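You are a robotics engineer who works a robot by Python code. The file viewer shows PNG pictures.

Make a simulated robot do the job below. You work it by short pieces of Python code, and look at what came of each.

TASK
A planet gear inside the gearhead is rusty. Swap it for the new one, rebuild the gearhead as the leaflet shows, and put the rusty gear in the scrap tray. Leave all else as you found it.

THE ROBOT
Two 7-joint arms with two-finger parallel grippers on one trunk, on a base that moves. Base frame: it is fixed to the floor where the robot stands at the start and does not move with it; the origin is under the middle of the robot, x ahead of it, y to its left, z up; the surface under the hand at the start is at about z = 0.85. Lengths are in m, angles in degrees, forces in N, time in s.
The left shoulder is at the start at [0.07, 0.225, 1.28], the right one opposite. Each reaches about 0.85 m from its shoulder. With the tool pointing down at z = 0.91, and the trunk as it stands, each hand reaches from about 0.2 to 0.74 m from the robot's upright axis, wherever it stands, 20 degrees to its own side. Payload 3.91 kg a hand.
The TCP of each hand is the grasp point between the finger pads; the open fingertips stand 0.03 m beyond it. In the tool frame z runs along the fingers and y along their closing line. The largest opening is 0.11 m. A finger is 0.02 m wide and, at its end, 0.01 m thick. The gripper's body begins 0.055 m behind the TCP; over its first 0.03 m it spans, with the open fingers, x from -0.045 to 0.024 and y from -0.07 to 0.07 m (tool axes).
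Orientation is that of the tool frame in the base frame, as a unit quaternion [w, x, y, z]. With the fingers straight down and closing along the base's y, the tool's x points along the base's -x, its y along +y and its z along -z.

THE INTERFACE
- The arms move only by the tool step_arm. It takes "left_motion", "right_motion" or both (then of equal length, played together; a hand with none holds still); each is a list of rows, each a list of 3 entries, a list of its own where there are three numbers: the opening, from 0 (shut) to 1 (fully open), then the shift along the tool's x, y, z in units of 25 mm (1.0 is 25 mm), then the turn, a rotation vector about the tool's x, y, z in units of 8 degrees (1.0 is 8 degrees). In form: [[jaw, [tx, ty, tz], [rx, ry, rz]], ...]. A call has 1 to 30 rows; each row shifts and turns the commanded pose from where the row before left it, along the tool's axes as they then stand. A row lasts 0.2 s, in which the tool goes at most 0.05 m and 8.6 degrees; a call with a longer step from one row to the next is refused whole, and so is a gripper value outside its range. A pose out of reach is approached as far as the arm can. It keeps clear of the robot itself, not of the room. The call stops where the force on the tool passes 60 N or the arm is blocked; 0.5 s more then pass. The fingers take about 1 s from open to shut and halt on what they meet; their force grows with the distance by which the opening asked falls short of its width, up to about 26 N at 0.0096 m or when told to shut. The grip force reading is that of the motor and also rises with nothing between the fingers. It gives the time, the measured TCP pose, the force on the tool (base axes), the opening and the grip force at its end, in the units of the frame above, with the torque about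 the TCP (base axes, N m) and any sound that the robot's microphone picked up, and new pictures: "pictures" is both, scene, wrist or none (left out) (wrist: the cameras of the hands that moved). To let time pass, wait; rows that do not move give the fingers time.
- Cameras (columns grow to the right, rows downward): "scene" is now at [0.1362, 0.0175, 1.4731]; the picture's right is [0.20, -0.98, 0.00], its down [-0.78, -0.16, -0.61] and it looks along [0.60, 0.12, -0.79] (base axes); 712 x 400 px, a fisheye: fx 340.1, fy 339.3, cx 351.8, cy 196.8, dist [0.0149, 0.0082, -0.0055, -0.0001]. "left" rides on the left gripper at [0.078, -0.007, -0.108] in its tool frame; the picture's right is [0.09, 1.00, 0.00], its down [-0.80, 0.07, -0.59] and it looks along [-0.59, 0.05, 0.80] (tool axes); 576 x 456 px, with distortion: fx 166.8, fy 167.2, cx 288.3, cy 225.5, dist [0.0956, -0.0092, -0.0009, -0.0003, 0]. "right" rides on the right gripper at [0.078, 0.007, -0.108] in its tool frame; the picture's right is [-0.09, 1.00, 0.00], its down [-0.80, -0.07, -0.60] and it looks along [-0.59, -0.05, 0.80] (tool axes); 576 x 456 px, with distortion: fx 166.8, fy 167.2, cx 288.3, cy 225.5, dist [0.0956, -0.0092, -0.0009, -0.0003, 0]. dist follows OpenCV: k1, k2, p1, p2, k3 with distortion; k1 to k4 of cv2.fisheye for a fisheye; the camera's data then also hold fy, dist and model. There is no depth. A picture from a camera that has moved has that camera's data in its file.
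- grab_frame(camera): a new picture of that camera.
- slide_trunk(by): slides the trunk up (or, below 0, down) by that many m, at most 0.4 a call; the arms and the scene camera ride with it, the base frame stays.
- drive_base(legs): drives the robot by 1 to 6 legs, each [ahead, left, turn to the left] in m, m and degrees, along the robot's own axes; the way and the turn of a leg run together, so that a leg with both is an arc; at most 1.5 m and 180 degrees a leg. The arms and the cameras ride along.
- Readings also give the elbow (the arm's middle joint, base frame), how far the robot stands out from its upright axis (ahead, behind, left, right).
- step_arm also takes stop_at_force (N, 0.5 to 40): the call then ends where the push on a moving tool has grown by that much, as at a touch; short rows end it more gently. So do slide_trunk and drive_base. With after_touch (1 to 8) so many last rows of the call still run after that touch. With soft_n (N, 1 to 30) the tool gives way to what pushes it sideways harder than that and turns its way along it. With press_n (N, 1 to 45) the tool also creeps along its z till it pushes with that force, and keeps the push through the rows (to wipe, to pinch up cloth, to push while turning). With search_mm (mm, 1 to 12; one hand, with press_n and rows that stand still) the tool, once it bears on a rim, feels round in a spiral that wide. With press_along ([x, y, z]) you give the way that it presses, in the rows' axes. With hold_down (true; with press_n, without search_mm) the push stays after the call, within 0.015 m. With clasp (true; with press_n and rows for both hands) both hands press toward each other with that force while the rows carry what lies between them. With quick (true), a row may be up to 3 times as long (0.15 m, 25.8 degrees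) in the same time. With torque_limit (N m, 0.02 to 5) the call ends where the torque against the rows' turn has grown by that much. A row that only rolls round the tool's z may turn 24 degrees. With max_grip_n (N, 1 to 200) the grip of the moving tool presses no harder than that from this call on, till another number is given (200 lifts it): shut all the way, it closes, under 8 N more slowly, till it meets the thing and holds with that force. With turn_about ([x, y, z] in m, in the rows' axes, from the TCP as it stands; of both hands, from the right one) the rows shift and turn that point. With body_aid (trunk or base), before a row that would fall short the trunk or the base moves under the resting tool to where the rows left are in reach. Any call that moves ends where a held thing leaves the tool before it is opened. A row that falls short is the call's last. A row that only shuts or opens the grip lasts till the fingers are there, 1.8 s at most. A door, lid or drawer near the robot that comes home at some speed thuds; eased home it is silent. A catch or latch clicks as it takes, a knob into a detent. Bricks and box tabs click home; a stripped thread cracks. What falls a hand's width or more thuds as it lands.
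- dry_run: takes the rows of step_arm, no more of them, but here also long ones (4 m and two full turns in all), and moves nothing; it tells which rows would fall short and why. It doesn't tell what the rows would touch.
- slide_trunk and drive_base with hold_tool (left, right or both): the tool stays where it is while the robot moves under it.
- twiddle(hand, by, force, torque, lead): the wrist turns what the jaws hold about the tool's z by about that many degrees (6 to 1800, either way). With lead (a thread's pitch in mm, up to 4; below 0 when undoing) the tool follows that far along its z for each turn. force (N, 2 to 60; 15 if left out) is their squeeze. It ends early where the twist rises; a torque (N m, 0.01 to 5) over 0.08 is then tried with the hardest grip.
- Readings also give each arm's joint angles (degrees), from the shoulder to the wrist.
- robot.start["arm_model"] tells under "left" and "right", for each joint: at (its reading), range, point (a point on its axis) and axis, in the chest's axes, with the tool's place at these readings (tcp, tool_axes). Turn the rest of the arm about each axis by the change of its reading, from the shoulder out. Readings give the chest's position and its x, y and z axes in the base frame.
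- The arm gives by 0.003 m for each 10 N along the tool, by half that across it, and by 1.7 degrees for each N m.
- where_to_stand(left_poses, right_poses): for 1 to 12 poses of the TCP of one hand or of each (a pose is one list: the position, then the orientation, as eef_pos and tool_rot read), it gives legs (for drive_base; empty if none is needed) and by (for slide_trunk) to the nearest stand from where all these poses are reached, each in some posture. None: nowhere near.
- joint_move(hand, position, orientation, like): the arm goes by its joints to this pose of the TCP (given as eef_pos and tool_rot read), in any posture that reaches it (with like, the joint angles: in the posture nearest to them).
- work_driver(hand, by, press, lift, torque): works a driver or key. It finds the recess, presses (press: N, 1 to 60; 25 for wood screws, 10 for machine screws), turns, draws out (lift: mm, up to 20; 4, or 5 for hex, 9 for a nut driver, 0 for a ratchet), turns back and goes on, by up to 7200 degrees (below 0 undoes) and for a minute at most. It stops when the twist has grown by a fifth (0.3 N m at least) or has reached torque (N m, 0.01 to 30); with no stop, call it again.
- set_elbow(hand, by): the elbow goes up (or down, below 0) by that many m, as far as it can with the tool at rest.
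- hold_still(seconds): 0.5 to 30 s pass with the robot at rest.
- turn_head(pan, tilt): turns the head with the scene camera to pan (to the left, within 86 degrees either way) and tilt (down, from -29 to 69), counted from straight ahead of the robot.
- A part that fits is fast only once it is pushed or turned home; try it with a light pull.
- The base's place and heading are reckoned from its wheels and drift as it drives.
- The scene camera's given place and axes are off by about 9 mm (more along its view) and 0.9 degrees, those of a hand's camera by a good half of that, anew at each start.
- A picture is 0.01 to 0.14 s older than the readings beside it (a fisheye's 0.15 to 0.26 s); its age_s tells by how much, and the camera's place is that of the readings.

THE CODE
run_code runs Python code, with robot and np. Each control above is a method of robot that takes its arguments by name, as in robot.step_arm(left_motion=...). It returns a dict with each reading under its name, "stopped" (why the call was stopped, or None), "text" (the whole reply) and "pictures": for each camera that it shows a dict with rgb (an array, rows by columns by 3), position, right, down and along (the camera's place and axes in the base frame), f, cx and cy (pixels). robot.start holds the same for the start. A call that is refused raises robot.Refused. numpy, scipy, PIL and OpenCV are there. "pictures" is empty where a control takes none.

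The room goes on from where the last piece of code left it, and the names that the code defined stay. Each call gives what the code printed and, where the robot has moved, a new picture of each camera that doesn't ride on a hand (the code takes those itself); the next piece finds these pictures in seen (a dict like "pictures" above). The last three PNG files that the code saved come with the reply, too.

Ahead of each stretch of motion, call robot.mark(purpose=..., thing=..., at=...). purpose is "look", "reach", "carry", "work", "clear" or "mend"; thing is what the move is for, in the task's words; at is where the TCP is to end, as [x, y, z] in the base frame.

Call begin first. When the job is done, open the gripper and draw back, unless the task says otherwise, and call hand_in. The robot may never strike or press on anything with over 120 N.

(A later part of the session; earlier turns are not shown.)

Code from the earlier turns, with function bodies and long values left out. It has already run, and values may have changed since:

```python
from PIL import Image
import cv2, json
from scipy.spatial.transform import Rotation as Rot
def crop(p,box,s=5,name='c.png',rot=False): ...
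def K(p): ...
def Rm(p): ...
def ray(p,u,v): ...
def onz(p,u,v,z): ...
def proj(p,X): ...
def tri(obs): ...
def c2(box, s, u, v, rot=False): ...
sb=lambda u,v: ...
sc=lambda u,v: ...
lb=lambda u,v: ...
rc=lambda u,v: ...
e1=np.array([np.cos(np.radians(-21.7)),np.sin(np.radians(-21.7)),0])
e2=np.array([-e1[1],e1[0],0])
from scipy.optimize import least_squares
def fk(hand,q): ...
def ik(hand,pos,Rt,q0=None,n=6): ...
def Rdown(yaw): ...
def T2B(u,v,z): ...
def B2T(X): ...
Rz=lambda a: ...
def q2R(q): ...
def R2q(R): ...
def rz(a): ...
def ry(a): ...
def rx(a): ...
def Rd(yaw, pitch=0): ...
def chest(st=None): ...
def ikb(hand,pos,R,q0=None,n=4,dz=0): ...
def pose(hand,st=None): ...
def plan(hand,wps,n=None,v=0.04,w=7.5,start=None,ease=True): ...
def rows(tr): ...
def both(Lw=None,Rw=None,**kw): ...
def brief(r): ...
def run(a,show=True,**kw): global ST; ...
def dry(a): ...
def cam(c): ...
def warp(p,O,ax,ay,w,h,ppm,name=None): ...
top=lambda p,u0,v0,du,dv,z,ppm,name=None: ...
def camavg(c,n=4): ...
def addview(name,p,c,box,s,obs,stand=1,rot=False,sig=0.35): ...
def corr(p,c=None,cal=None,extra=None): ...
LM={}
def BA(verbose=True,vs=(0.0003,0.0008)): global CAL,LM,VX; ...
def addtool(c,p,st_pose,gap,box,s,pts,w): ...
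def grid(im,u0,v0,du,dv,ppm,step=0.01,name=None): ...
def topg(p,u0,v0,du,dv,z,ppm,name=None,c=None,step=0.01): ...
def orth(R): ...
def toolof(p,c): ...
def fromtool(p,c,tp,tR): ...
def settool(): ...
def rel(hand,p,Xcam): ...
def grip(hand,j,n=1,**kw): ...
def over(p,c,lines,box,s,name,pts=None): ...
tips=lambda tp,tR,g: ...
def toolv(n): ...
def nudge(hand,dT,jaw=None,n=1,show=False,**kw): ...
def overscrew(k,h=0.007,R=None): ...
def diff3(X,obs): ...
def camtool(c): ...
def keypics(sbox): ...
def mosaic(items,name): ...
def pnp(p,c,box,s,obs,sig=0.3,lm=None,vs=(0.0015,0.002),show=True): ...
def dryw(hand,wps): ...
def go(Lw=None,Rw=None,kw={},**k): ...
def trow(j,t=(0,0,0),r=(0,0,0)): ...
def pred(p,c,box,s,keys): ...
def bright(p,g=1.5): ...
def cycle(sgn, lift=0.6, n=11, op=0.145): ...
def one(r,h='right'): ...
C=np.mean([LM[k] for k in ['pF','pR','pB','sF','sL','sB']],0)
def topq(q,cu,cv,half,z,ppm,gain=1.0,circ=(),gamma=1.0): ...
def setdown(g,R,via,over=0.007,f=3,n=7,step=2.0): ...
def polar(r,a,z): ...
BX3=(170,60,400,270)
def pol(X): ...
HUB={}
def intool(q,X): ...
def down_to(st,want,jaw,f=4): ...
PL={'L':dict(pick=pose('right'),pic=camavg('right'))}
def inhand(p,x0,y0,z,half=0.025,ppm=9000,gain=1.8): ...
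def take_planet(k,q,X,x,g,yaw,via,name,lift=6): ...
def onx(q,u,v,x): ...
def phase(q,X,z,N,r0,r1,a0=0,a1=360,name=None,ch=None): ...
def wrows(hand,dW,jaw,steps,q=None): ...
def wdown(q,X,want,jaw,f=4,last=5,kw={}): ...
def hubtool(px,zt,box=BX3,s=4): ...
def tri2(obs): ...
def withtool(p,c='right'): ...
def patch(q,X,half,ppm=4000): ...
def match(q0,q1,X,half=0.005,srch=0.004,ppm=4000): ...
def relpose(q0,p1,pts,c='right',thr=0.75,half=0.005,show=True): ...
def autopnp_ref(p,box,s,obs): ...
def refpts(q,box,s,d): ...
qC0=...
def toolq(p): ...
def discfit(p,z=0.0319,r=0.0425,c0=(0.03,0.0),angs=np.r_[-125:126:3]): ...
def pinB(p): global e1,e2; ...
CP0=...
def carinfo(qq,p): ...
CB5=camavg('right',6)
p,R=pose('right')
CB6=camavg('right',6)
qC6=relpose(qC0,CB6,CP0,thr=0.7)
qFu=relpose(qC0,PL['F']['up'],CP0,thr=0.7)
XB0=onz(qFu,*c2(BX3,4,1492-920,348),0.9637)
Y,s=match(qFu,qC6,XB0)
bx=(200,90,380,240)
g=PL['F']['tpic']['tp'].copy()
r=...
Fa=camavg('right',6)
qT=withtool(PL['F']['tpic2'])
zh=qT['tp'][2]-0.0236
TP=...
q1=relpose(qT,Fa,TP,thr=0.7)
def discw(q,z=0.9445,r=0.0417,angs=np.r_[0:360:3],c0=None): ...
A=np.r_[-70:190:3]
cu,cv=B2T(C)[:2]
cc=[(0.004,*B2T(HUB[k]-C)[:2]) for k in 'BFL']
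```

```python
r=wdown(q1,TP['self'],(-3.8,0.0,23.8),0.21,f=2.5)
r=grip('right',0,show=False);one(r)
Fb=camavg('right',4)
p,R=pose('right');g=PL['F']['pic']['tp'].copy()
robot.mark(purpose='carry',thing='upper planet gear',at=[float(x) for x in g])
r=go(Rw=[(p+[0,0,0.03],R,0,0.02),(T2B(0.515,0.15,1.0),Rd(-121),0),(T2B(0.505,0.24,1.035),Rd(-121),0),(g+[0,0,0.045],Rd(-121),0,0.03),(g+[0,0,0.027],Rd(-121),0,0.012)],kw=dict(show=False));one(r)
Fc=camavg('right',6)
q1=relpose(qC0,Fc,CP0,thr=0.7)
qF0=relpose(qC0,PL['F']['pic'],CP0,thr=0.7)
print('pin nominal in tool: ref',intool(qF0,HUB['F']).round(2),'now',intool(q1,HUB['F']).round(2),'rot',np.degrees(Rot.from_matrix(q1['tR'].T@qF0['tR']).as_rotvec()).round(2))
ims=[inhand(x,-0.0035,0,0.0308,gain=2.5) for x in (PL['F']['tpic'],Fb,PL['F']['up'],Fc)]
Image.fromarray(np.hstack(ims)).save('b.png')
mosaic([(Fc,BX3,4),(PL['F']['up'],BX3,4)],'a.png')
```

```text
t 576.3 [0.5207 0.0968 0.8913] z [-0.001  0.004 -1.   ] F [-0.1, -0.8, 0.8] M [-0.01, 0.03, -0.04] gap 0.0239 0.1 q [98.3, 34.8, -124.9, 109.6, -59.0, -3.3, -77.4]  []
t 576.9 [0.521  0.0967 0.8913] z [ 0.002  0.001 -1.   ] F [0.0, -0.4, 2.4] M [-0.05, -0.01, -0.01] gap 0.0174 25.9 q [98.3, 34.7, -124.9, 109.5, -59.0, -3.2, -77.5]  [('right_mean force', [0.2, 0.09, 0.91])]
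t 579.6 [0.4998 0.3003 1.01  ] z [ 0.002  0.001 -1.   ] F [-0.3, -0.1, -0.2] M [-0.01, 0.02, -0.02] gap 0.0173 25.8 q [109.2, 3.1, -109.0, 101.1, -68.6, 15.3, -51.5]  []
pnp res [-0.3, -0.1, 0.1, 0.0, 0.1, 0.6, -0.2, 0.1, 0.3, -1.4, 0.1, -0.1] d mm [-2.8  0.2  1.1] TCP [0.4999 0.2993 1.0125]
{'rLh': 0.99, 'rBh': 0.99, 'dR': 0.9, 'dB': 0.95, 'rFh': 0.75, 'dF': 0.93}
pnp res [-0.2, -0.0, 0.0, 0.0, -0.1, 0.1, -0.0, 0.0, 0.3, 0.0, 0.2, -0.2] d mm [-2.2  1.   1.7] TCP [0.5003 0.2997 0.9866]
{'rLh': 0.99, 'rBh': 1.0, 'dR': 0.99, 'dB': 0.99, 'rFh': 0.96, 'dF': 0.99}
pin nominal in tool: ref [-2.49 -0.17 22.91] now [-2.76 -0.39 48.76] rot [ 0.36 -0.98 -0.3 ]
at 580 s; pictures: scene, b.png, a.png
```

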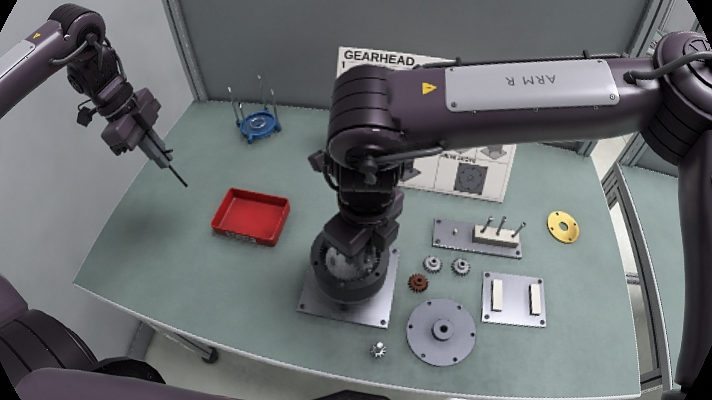

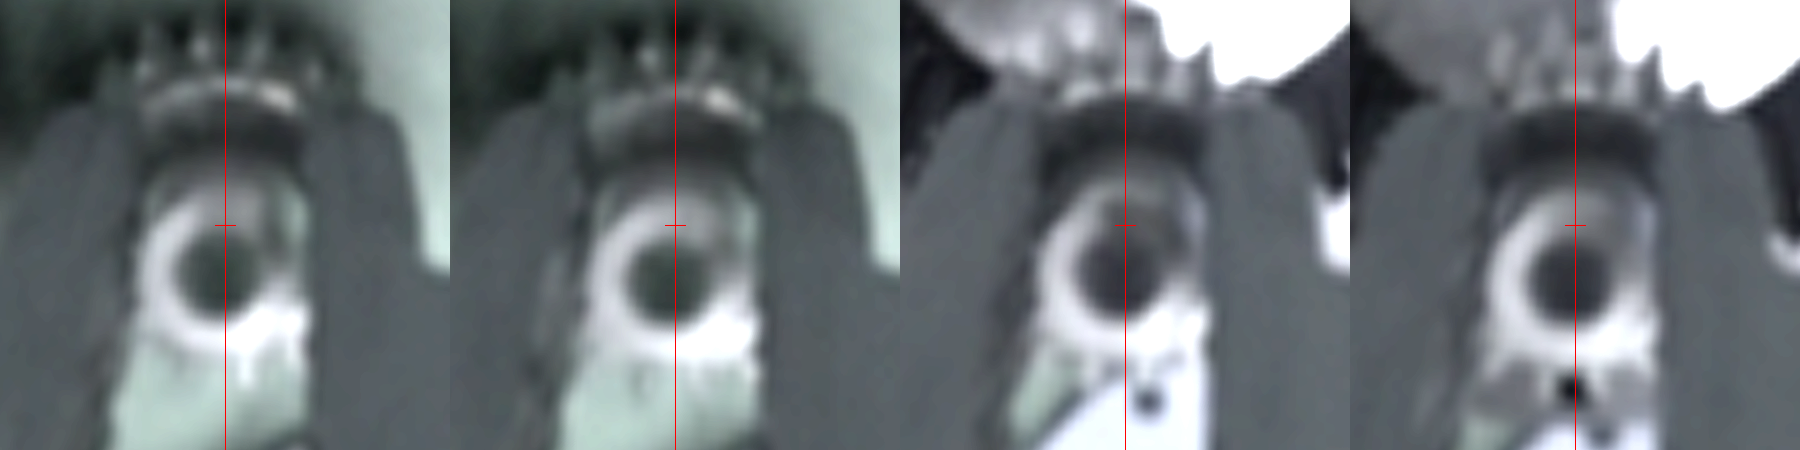

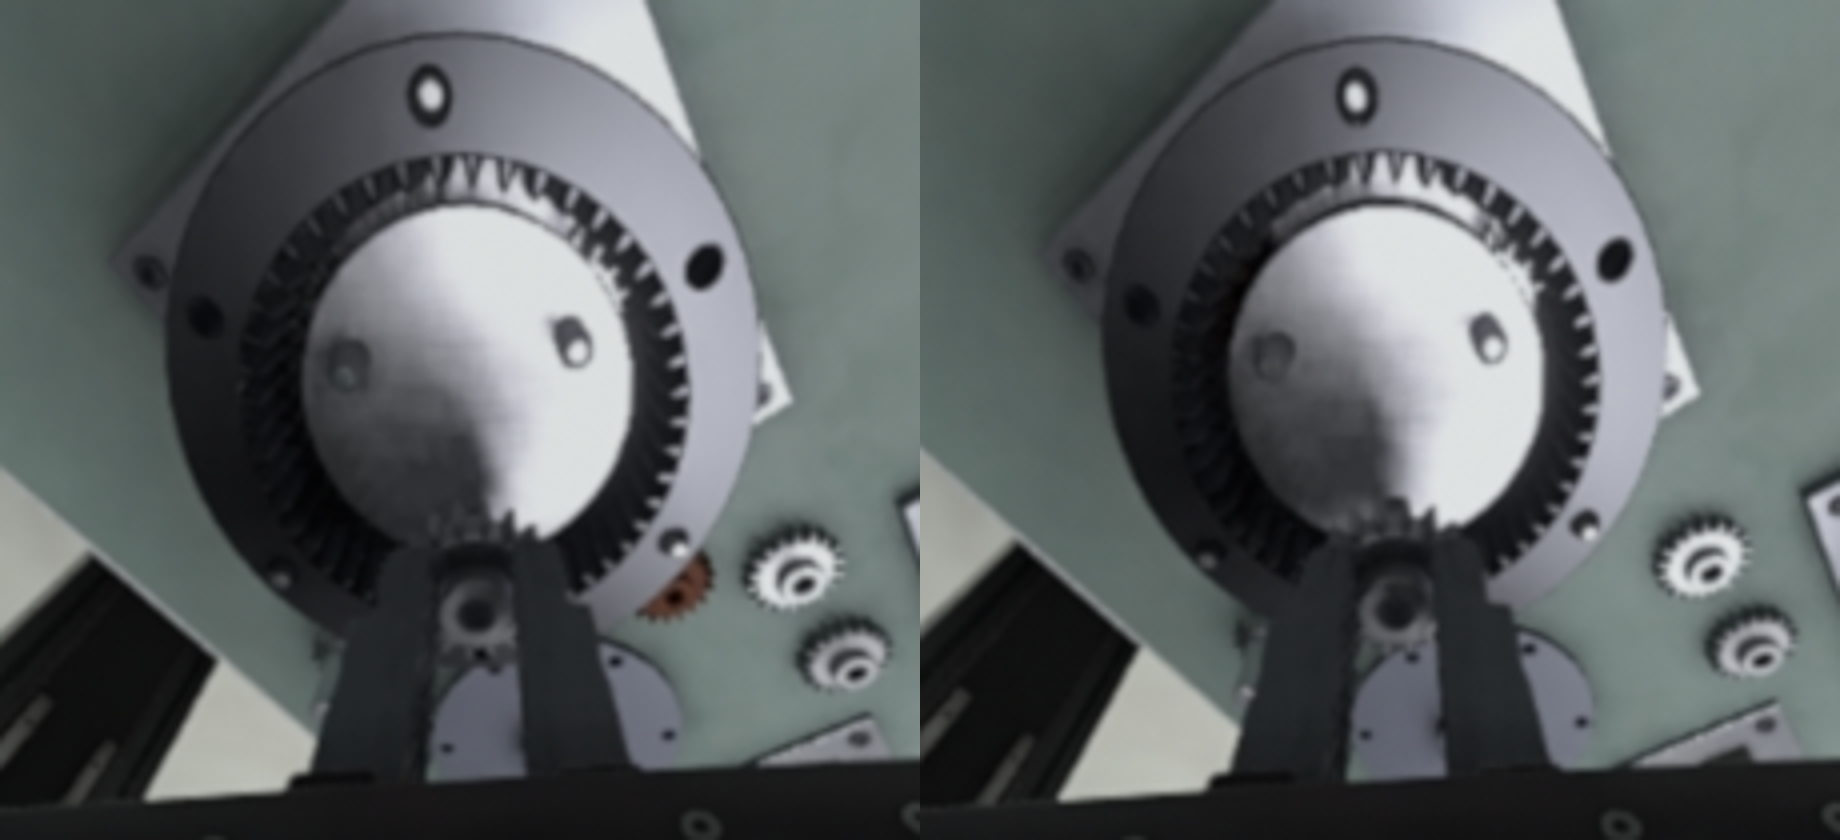

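```python
rw=[trow(0,(0.55,0.4,3)),trow(0,(0,0,4)),trow(0,(0,0,3)),trow(0,(0,0,3)),trow(0,(-0.3,-0.4,4)),trow(0,(-0.2,-0.3,4))]+[trow(0,(0,0,2))]*4
r=run({'right_motion':rw},stop_at_force=5,show=False);one(r)
Fd=camavg('right',6);q1=relpose(qC0,Fd,CP0,thr=0.7)
print('pin nominal in tool',intool(q1,HUB['F']).round(2),discw(q1,angs=A))
mosaic([(Fd,BX3,4),(PL['F']['pic'],BX3,4)],'a.png')
```

```text
t 582.5 [0.5014 0.3004 0.9828] z [ 0.002  0.001 -1.   ] F [-0.1, 0.9, -1.1] M [0.0, -0.01, 0.01] gap 0.0173 26.0 q [106.4, 2.2, -111.3, 100.0, -66.7, 12.4, -51.9] stopped in row 10 (right hand): the force on the tool changed by as much as was asked; the commanded pose now lies on the row's line, as far along as the tool got []
pnp res [-0.1, -0.1, 0.2, -0.1, -0.1, 0.1, -0.1, 0.3, 0.3, 0.1, -0.0, -0.3] d mm [-0.9  2.2  2.3] TCP [0.5006 0.3    0.9866]
{'rLh': 0.99, 'rBh': 1.0, 'dR': 0.95, 'dB': 0.96, 'rFh': 0.96, 'dF': 0.96}
pin nominal in tool [-3.05 -0.36 22.9 ] (array([-0.17, -0.76, 41.83]), 87)
at 582 s; pictures: scene, a.png
```

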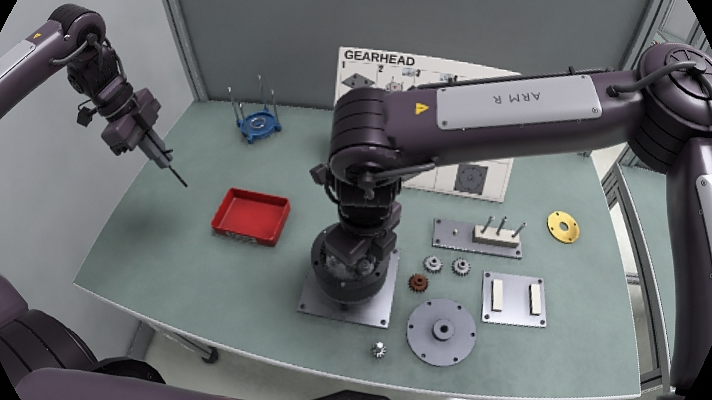

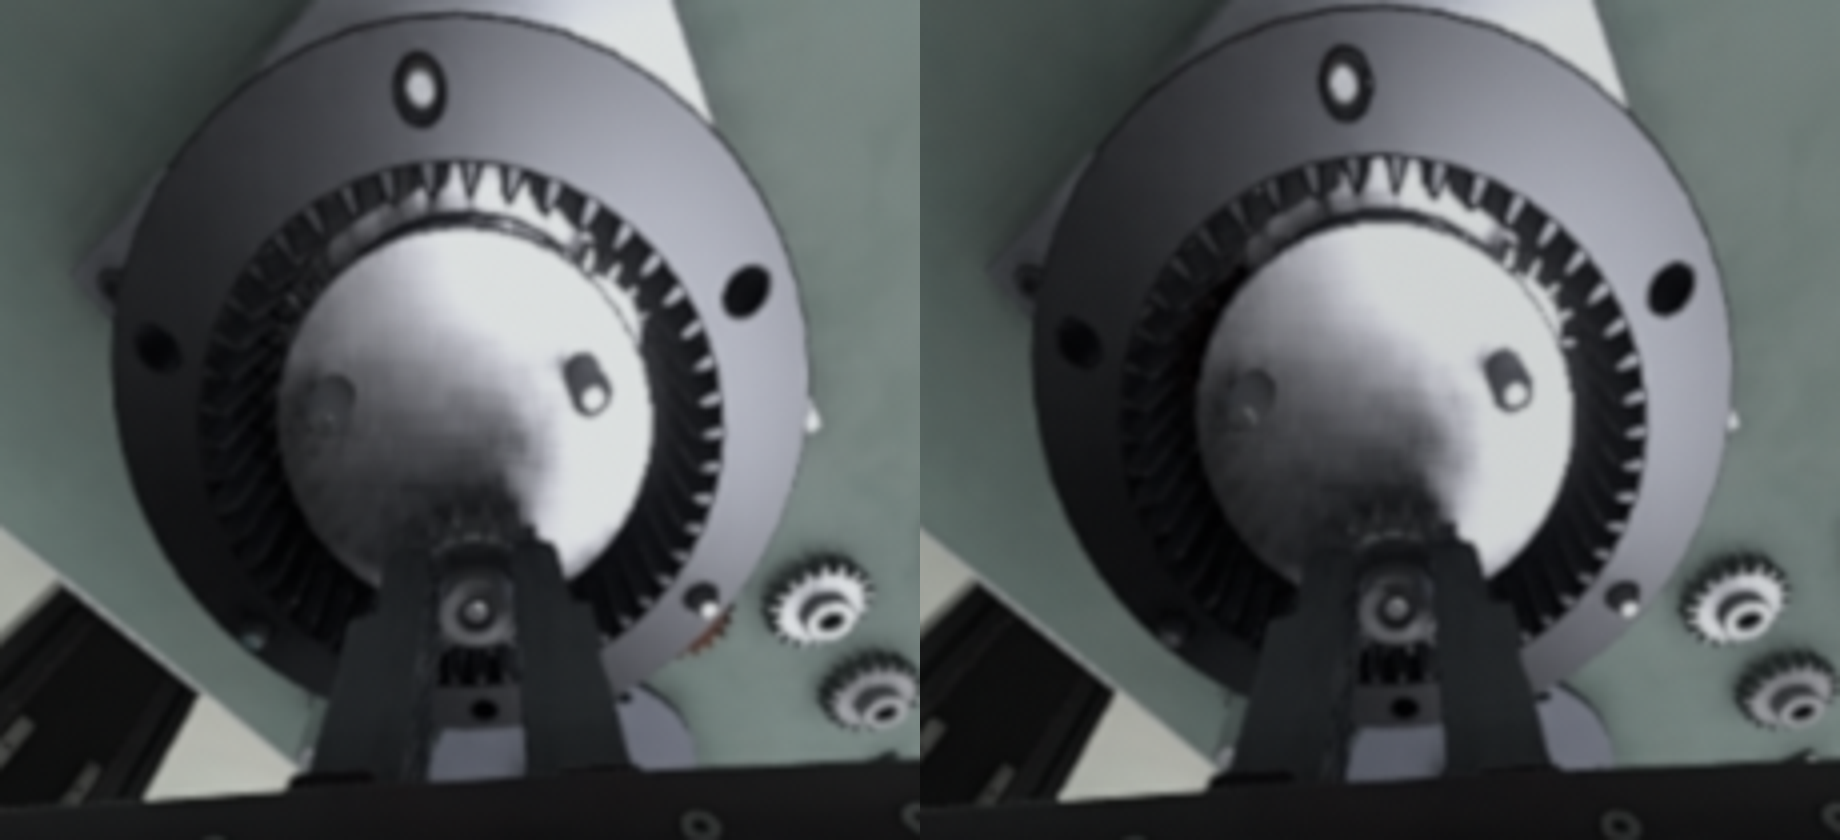

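```python
p,R=pose('right')
robot.mark(purpose='clear',thing='upper planet gear',at=[float(x) for x in p+[0,0,0.03]])
r=run({'right_motion':[trow(0.21),trow(0.21,(0,0,-4)),trow(0.21,(0,0,-10))]},show=False)
g=PL['B']['tpic']['tp'].copy()
robot.mark(purpose='reach',thing='upper planet gear',at=[float(x) for x in g])
r=go(Rw=[(p+[0,0,0.042],R,0.21),(T2B(0.54,0.20,1.02),Rd(-155),0.22),(g+[0,0,0.06],Rd(-181),0.22),(g+[0,0,0.013],Rd(-181),0.22,0.02)],kw=dict(show=False));one(r)
Ba=camavg('right',6)
mosaic([(Ba,BX3,4),(PL['B']['tpic2'],BX3,4)],'a.png')
mosaic([(PL['B']['pic'],BX3,4),(PL['B']['up'],BX3,4)],'b.png')
```

```text
t 587.0 [0.5708 0.1118 0.9061] z [-0.002 -0.    -1.   ] F [-0.7, 0.4, 0.6] M [0.02, 0.0, 0.03] gap 0.0231 0.1 q [97.9, 30.4, -120.7, 99.4, -62.5, 2.4, -22.0]  []
at 587 s; pictures: scene, a.png, b.png
```

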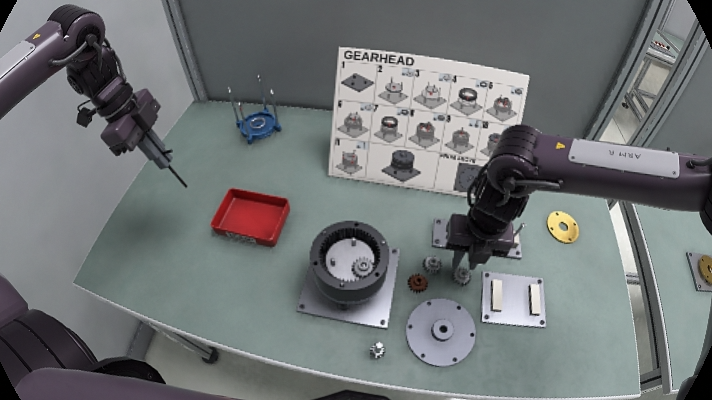

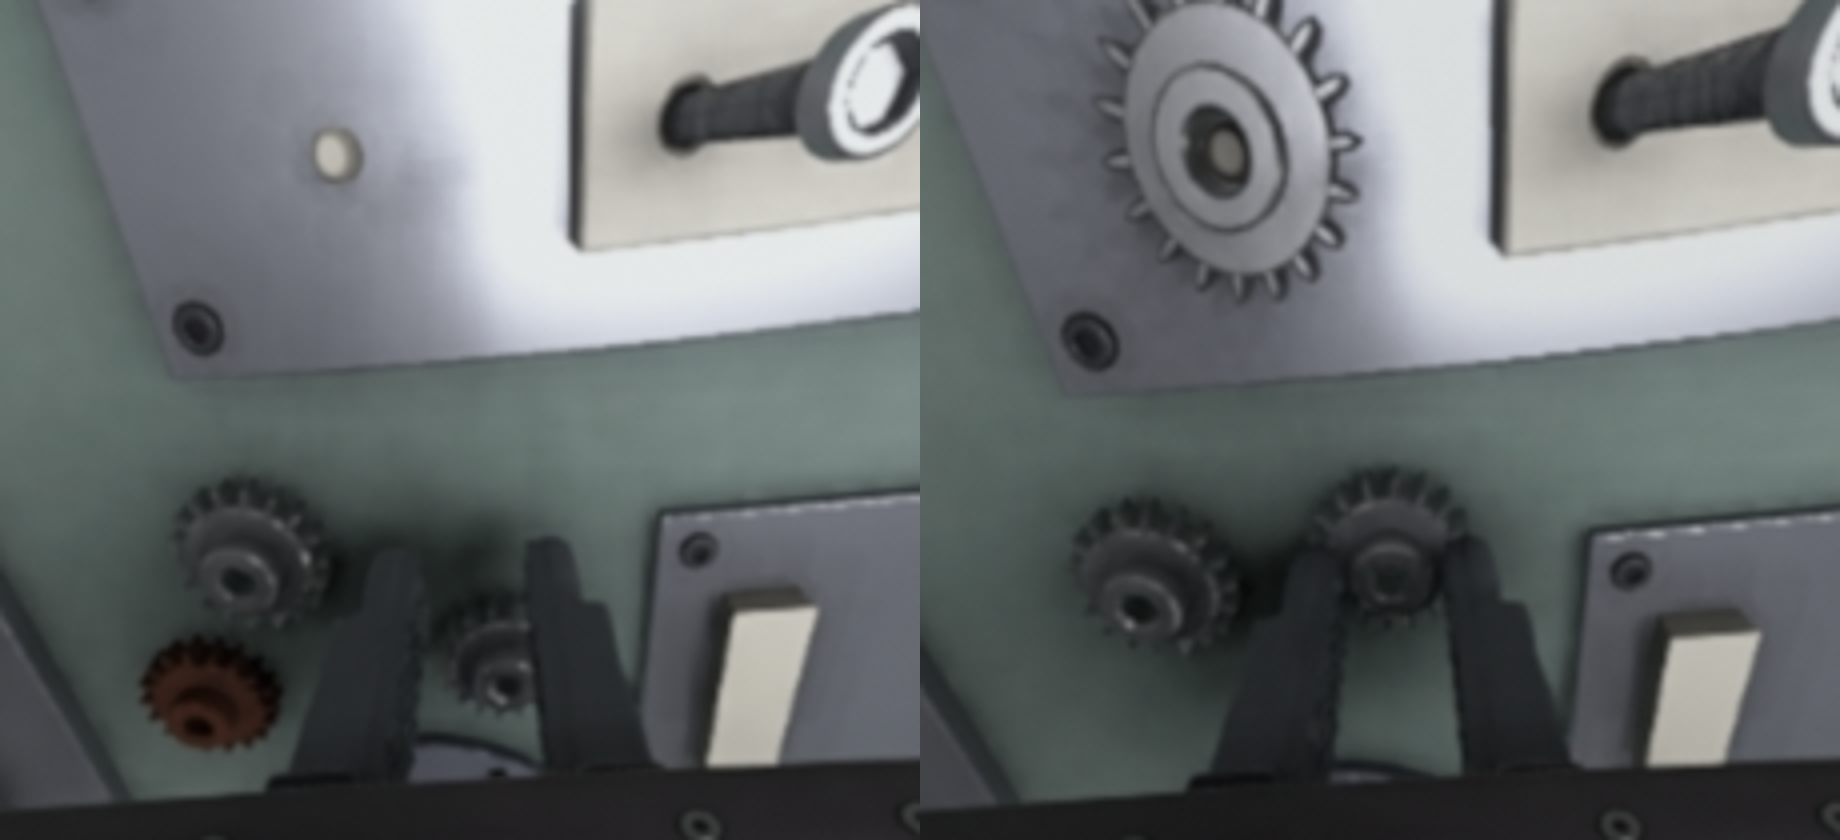

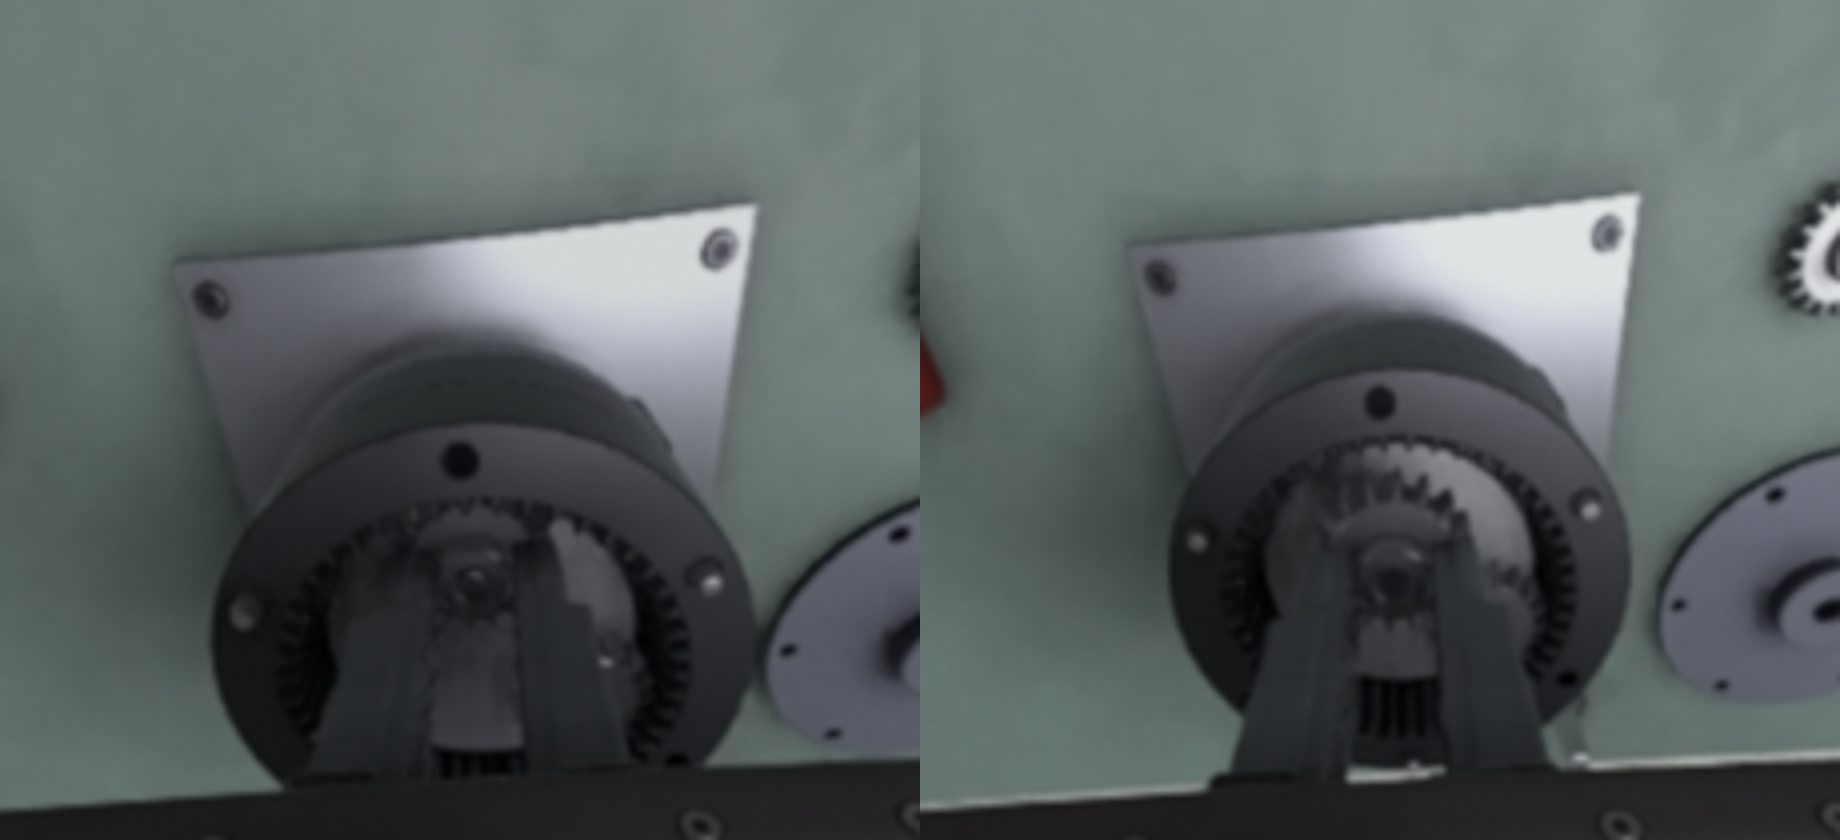

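```python
print(r['text'])
s=camavg('scene',4);crop(s,(290,190,560,350),6,'a.png')
q=withtool(Ba);zh=0.871
X=onz(q,*c2(BX3,4,506,688),zh);print('B now',B2T(X).round(4),intool(q,X).round(1))
qT=withtool(PL['B']['tpic2']);print('B was',B2T(onz(qT,*c2(BX3,4,470,577),zh)).round(4))
crop(bright(Ba) if False else Ba,(200,150,380,280),8,'b.png')
```

```text
time: 587.0
left_eef_pos: [0.7814, 0.42, 1.0899]
left_tool_rot: [0.08, 0.78, 0.612, -0.103]
left_ft_force: [0.0, 0.2, -0.7]
left_wrist_torque: [0.02, 0.01, 0.0]
left_finger_gap: 0.0048
left_gripper_force: 25.9
left_joint angles: [142.1, 70.3, -142.8, 90.4, -81.2, 29.3, 23.5]
left_elbow: [0.5236, 0.6007, 1.3545]
right_eef_pos: [0.5717, -0.1072, 0.9061]
right_tool_rot: [0.0, 0.981, -0.192, -0.001]
right_ft_force: [-0.7, 0.4, 0.6]
right_wrist_torque: [0.02, 0.0, 0.03]
right_finger_gap: 0.0231
right_gripper_force: 0.1
right_joint angles: [97.9, 30.4, -120.7, 99.4, -62.5, 2.4, -22.0]
right_elbow: [0.3698, -0.2696, 1.3031]
right joints allow a turn about the tool's z of: [200.0, -160.0]
trunk travel left (down, up): [-0.77, 0.17]
robot x, y, heading: [0.1928, 0.19, -21.9]
stands out: [0.567, 0.265, 0.572, 0.437]
chest position: [0.1994, 0.1919, 1.2746]
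chest axes: [[0.9266, -0.3761, -0.004], [0.3761, 0.9266, -0.0012], [0.0042, -0.0004, 1.0]]
head pan, tilt: [11.4, 52.4]
B now [0.5351 0.1033 0.871 ] [-37.5   5.5  35.7]
B was [0.5774 0.109  0.871 ]
at 587 s; pictures: a.png, b.png
```

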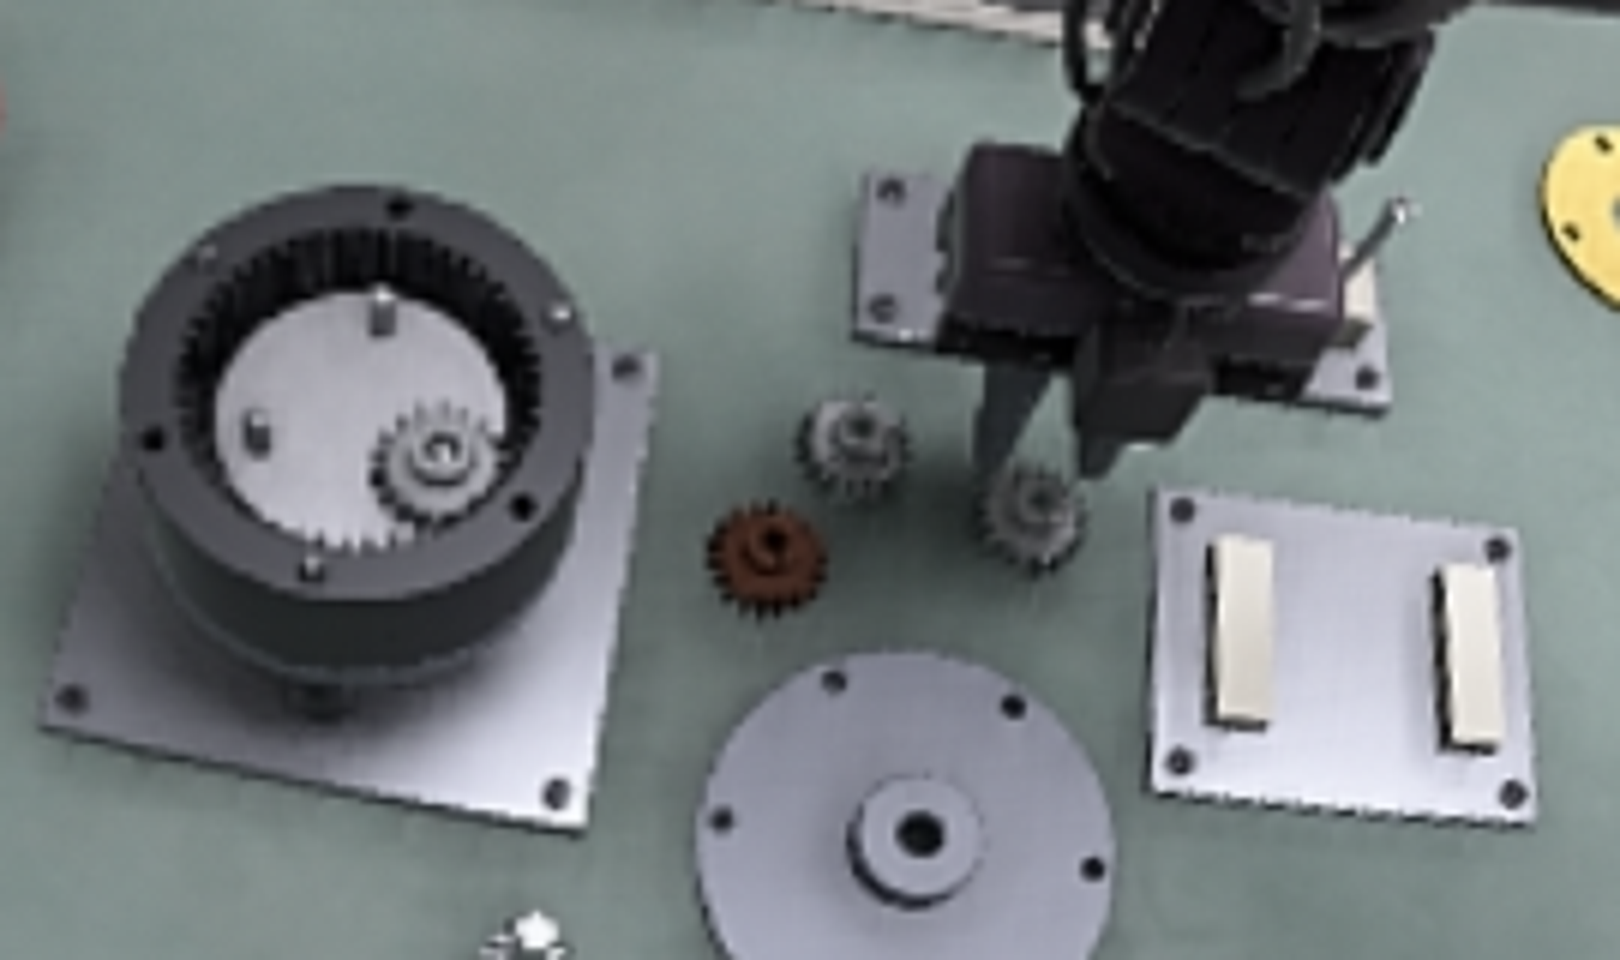

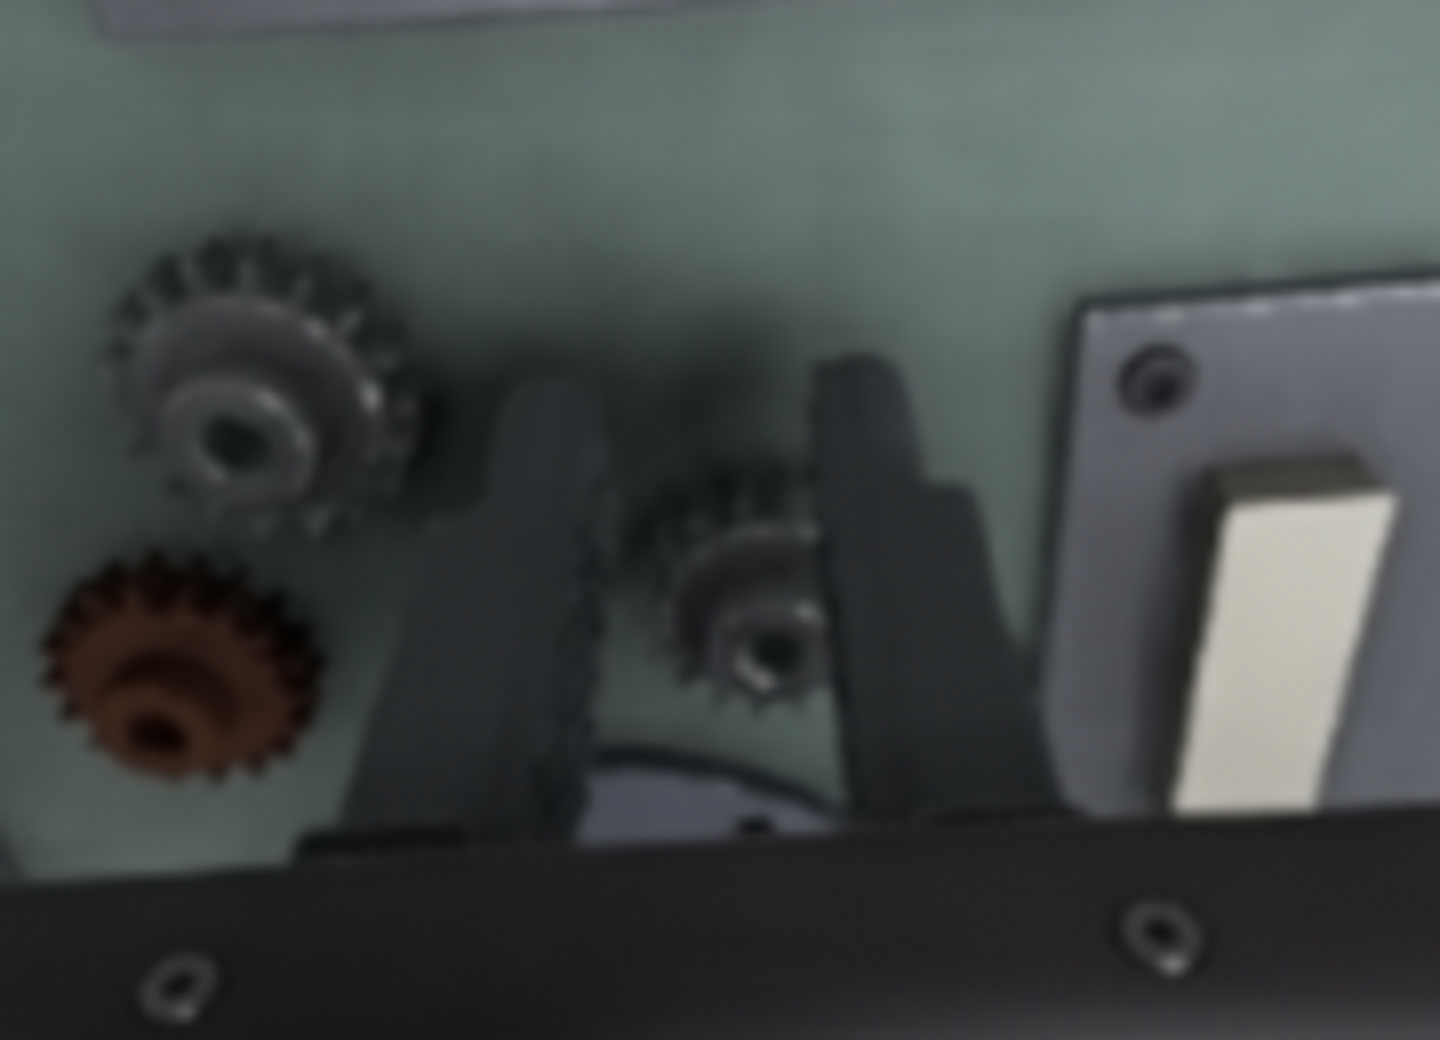

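```python
zh=qT['tp'][2]-0.0236;print(zh)
TPB=refpts(qT,BX3,4,{'L':(215,607,zh),'rFL':(170,340,LM['rFL'][2]),'kBL':(710,571,LM['kBL'][2]),'blk':(585,253,0.876),'kb':(838,632,0.868)})
q1=relpose(qT,Ba,TPB,thr=0.7)
XB=onz(q1,*c2(BX3,4,506,688),zh);print(B2T(XB).round(4),intool(q1,XB).round(1))
st=intool(q1,XB);d=st-np.array([4.4,0,37])
robot.mark(purpose='mend',thing='upper planet gear',at=[float(x) for x in pose('right')[0]+q1['tR']@(d/1000)+[0,0,-0.013]])
r=run({'right_motion':[trow(0.22,d*f) for f in (.1,.2,.25,.25,.15,.05)]},show=False);one(r)
Bb=camavg('right',6)
q1=relpose(qT,Bb,TPB,thr=0.7)
mosaic([(Bb,BX3,4),(PL['B']['tpic2'],BX3,4)],'a.png')
```

```text
0.8704190209401262
pnp res [0.0, -0.1, -0.0, 0.1, -0.0, -0.1, -0.0, -0.0, 0.0, 0.2] d mm [0.4 0.8 0.1] TCP [0.5725 0.1089 0.907 ]
{'L': 0.95, 'rFL': 0.98, 'kBL': 0.99, 'blk': 1.0, 'kb': 1.0}
[0.5345 0.1039 0.8704] [-38.1   5.5  36.5]
t 588.6 [0.5284 0.1049 0.9084] z [-0.002 -0.    -1.   ] F [-0.4, 0.6, -0.2] M [0.02, -0.01, 0.02] gap 0.0231 0.1 q [98.2, 34.8, -120.6, 109.0, -63.2, -2.0, -17.8]  []
pnp res [0.9, 0.5, 0.3, -0.1, -0.1, 0.2, -0.3, -7.5, -0.2, 0.4] d mm [2.3 1.1 0. ] TCP [0.5308 0.1044 0.9085]
{'L': 0.9, 'rFL': 0.92, 'kBL': 0.94, 'blk': 0.71, 'kb': 0.96}
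at 589 s; pictures: scene, a.png
```

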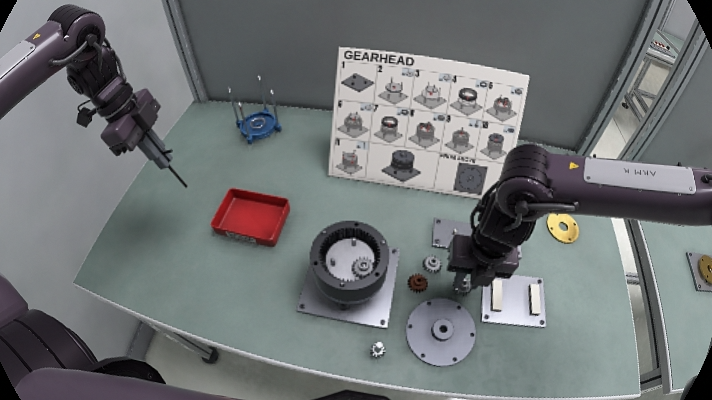

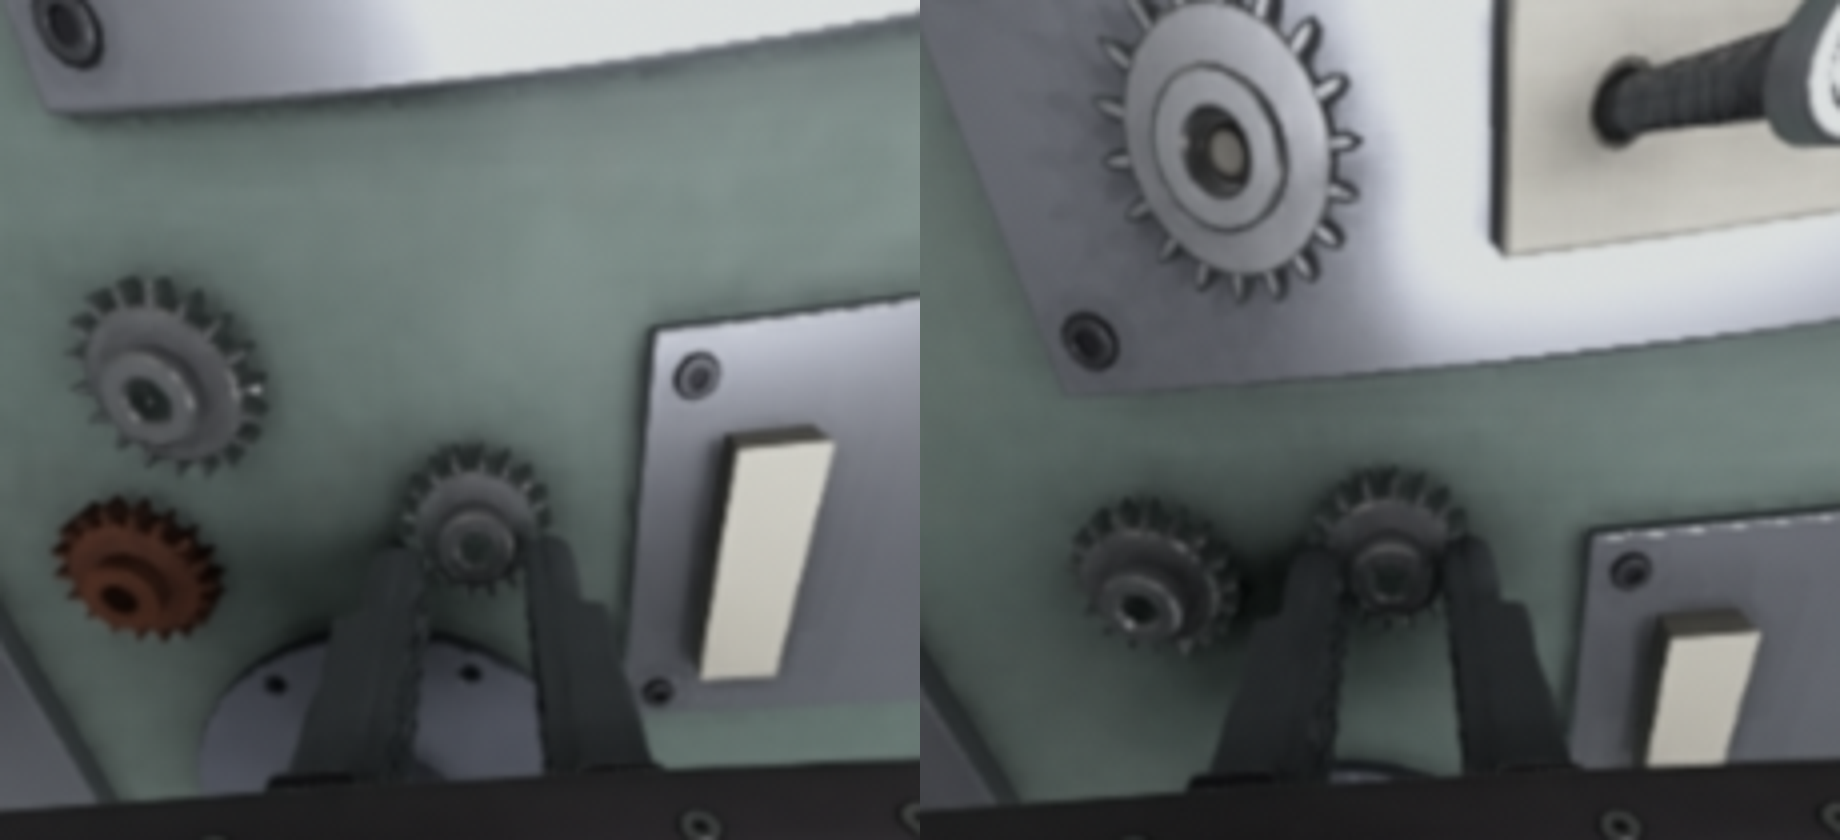

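```python
del TPB['blk']
q1=relpose(qT,Bb,TPB,thr=0.7)
XB=onz(q1,*c2(BX3,4,474,545),zh);st=intool(q1,XB);print(B2T(XB).round(4),st.round(2))
a=inhand(Bb,st[0]/1000,st[1]/1000,(st[2]+7.2)/1000,gain=2.0);b=inhand(PL['B']['tpic2'],0.0044,0,0.0308,gain=2.5);c=inhand(PL['B']['tpic'],0.0044,0,0.0308,gain=2.5)
Image.fromarray(np.hstack([a,b,c])).save('a.png')
XB0=onz(qT,*c2(BX3,4,470,577),zh)
p1=phase(q1,XB,zh-0.0095,18,0.017,0.021,-85,85);p0=phase(qT,XB0,zh-0.0095,18,0.017,0.021,-85,85)
print(p1[:2],p0[:2])
Image.fromarray(np.clip(np.vstack([phase(q1,XB,zh-0.0095,18,0.012,0.024,-100,100)[2],phase(qT,XB0,zh-0.0095,18,0.012,0.024,-100,100)[2]])*2.2,0,255).astype(np.uint8)).resize((1600,480)).save('b.png')
```

```text
pnp res [0.4, 0.1, -0.1, -0.1, -0.3, -0.1, 0.1, 0.2] d mm [ 0.  -0.8  0.2] TCP [0.5302 0.1035 0.9081]
{'L': 0.9, 'rFL': 0.91, 'kBL': 0.94, 'kb': 0.96}
[0.5363 0.1033 0.8704] [ 6.01  0.14 37.68]
(np.float64(6.731592745402093), np.float64(0.9722126963201881)) (np.float64(9.425563718550274), np.float64(1.5261959377891041))
at 589 s; pictures: a.png, b.png
```

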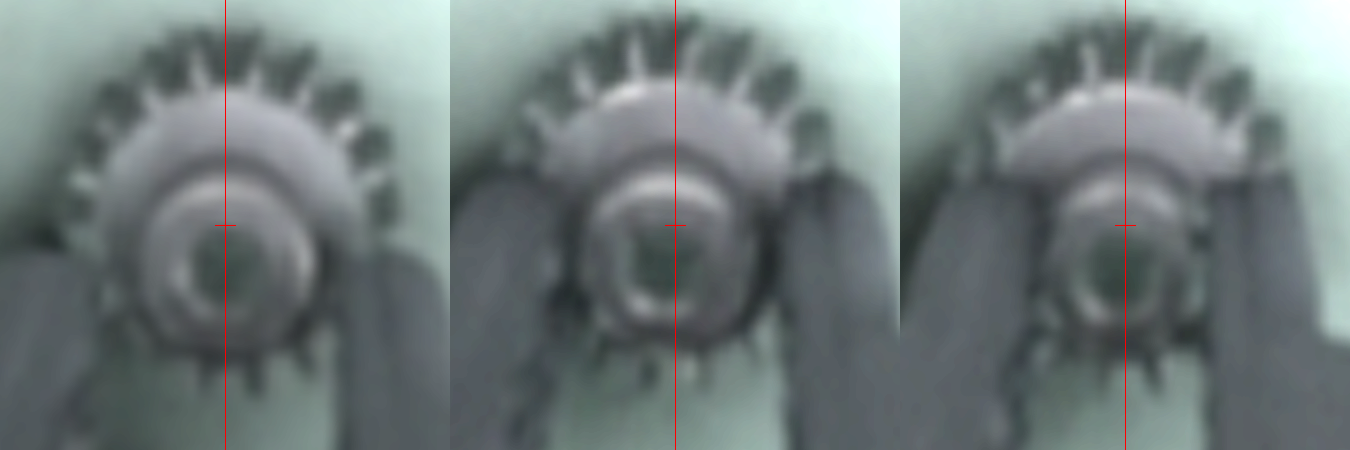

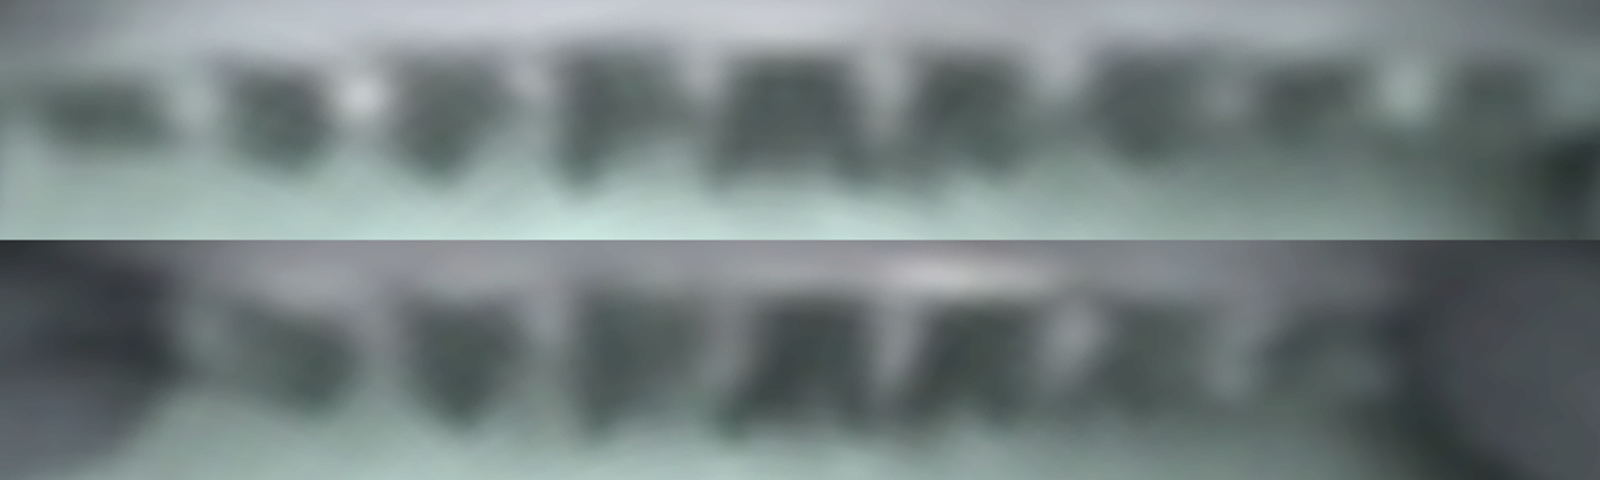

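```python
robot.mark(purpose='reach',thing='upper planet gear',at=[float(x) for x in pose('right')[0]+[0,0,-0.014]])
r=wdown(q1,XB,(4.4,0.0,23.8),0.21,f=2.5)
Bb2=camavg('right',2)
r=grip('right',0,show=False);one(r)
assert r['right_finger_gap']>0.015
Bc=camavg('right',4)
p,R=pose('right');g=PL['B']['pic']['tp'].copy()
robot.mark(purpose='carry',thing='upper planet gear',at=[float(x) for x in g])
r=go(Rw=[(p+[0,0,0.03],R,0,0.02),(T2B(0.532,0.15,1.0),Rd(-181),0),(T2B(0.538,0.24,1.035),Rd(-181),0),(g+[0,0,0.045],Rd(-181),0,0.03),(g+[0,0,0.027],Rd(-181),0,0.012)],kw=dict(show=False));one(r)
Bd=camavg('right',6)
oB={'rBh':(460,460),'dB':(243,612),'dR':(711,581),'gBL':(211,300),'gBR':(718,248)}
qB0=pnp(PL['B']['pic'],'right',BX3,4,oB,vs=(.003,.003))
BP=refpts(qB0,BX3,4,{k:(*oB[k],LM[k][2]) for k in oB})
q1=relpose(qB0,Bd,BP,thr=0.7);qBu=relpose(qB0,PL['B']['up'],BP,thr=0.7)
print('pin nominal in tool: ref',intool(qB0,HUB['B']).round(2),'up',intool(qBu,HUB['B']).round(2),'now',intool(q1,HUB['B']).round(2),'rot',np.degrees(Rot.from_matrix(q1['tR'].T@qB0['tR']).as_rotvec()).round(2))
ims=[inhand(x,0.0044,0,0.0308,gain=2.5) for x in (PL['B']['tpic'],Bc,PL['B']['up'],Bd)]
Image.fromarray(np.hstack(ims)).save('b.png')
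mosaic([(Bd,BX3,4),(PL['B']['up'],BX3,4)],'a.png')
```

```text
t 589.7 [0.532  0.1042 0.8918] z [-0.004 -0.001 -1.   ] F [-0.9, 0.4, 0.9] M [0.01, 0.01, 0.03] gap 0.0231 0.0 q [96.3, 34.0, -121.3, 107.1, -61.8, -2.9, -18.8]  []
t 590.5 [0.5324 0.1039 0.8923] z [-0.002 -0.    -1.   ] F [0.2, -0.8, 0.1] M [0.0, 0.04, 0.01] gap 0.0169 26.1 q [96.4, 33.9, -121.3, 107.1, -61.9, -2.8, -18.8]  [('right_mean force', [-0.03, -0.02, 0.38])]
t 593.4 [0.5392 0.3239 1.0094] z [ 0.    -0.002 -1.   ] F [0.8, 1.2, -0.8] M [0.01, 0.04, -0.03] gap 0.0169 26.9 q [109.6, -2.7, -111.5, 89.3, -67.8, 19.5, 2.9]  []
pnp res [0.3, -0.3, 0.1, 0.7, -0.2, 0.1, -0.1, -0.1, -0.2, -0.1] d mm [-2.8  1.1  1.6] TCP [0.5397 0.3228 0.9872]
pnp res [0.2, -0.3, 0.0, 0.2, -0.2, 0.1, -0.1, 0.0, 0.0, 0.0] d mm [-1.   0.4  3.1] TCP [0.5387 0.3239 1.0141]
{'rBh': 1.0, 'dB': 0.93, 'dR': 0.98, 'gBL': 0.94, 'gBR': 0.98}
pnp res [0.1, 0.1, -0.0, -0.0, -0.0, -0.1, -0.1, 0.1, 0.0, -0.0] d mm [-1.9  1.6  2.9] TCP [0.5392 0.3222 1.0231]
{'rBh': 0.99, 'dB': 0.88, 'dR': 0.97, 'gBL': 0.95, 'gBR': 0.97}
pin nominal in tool: ref [ 4.67 -0.15 23.46] up [ 5.37 -0.76 59.37] now [ 5.61  1.08 50.44] rot [-0.21 -0.13 -0.06]
at 593 s; pictures: scene, b.png, a.png
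```

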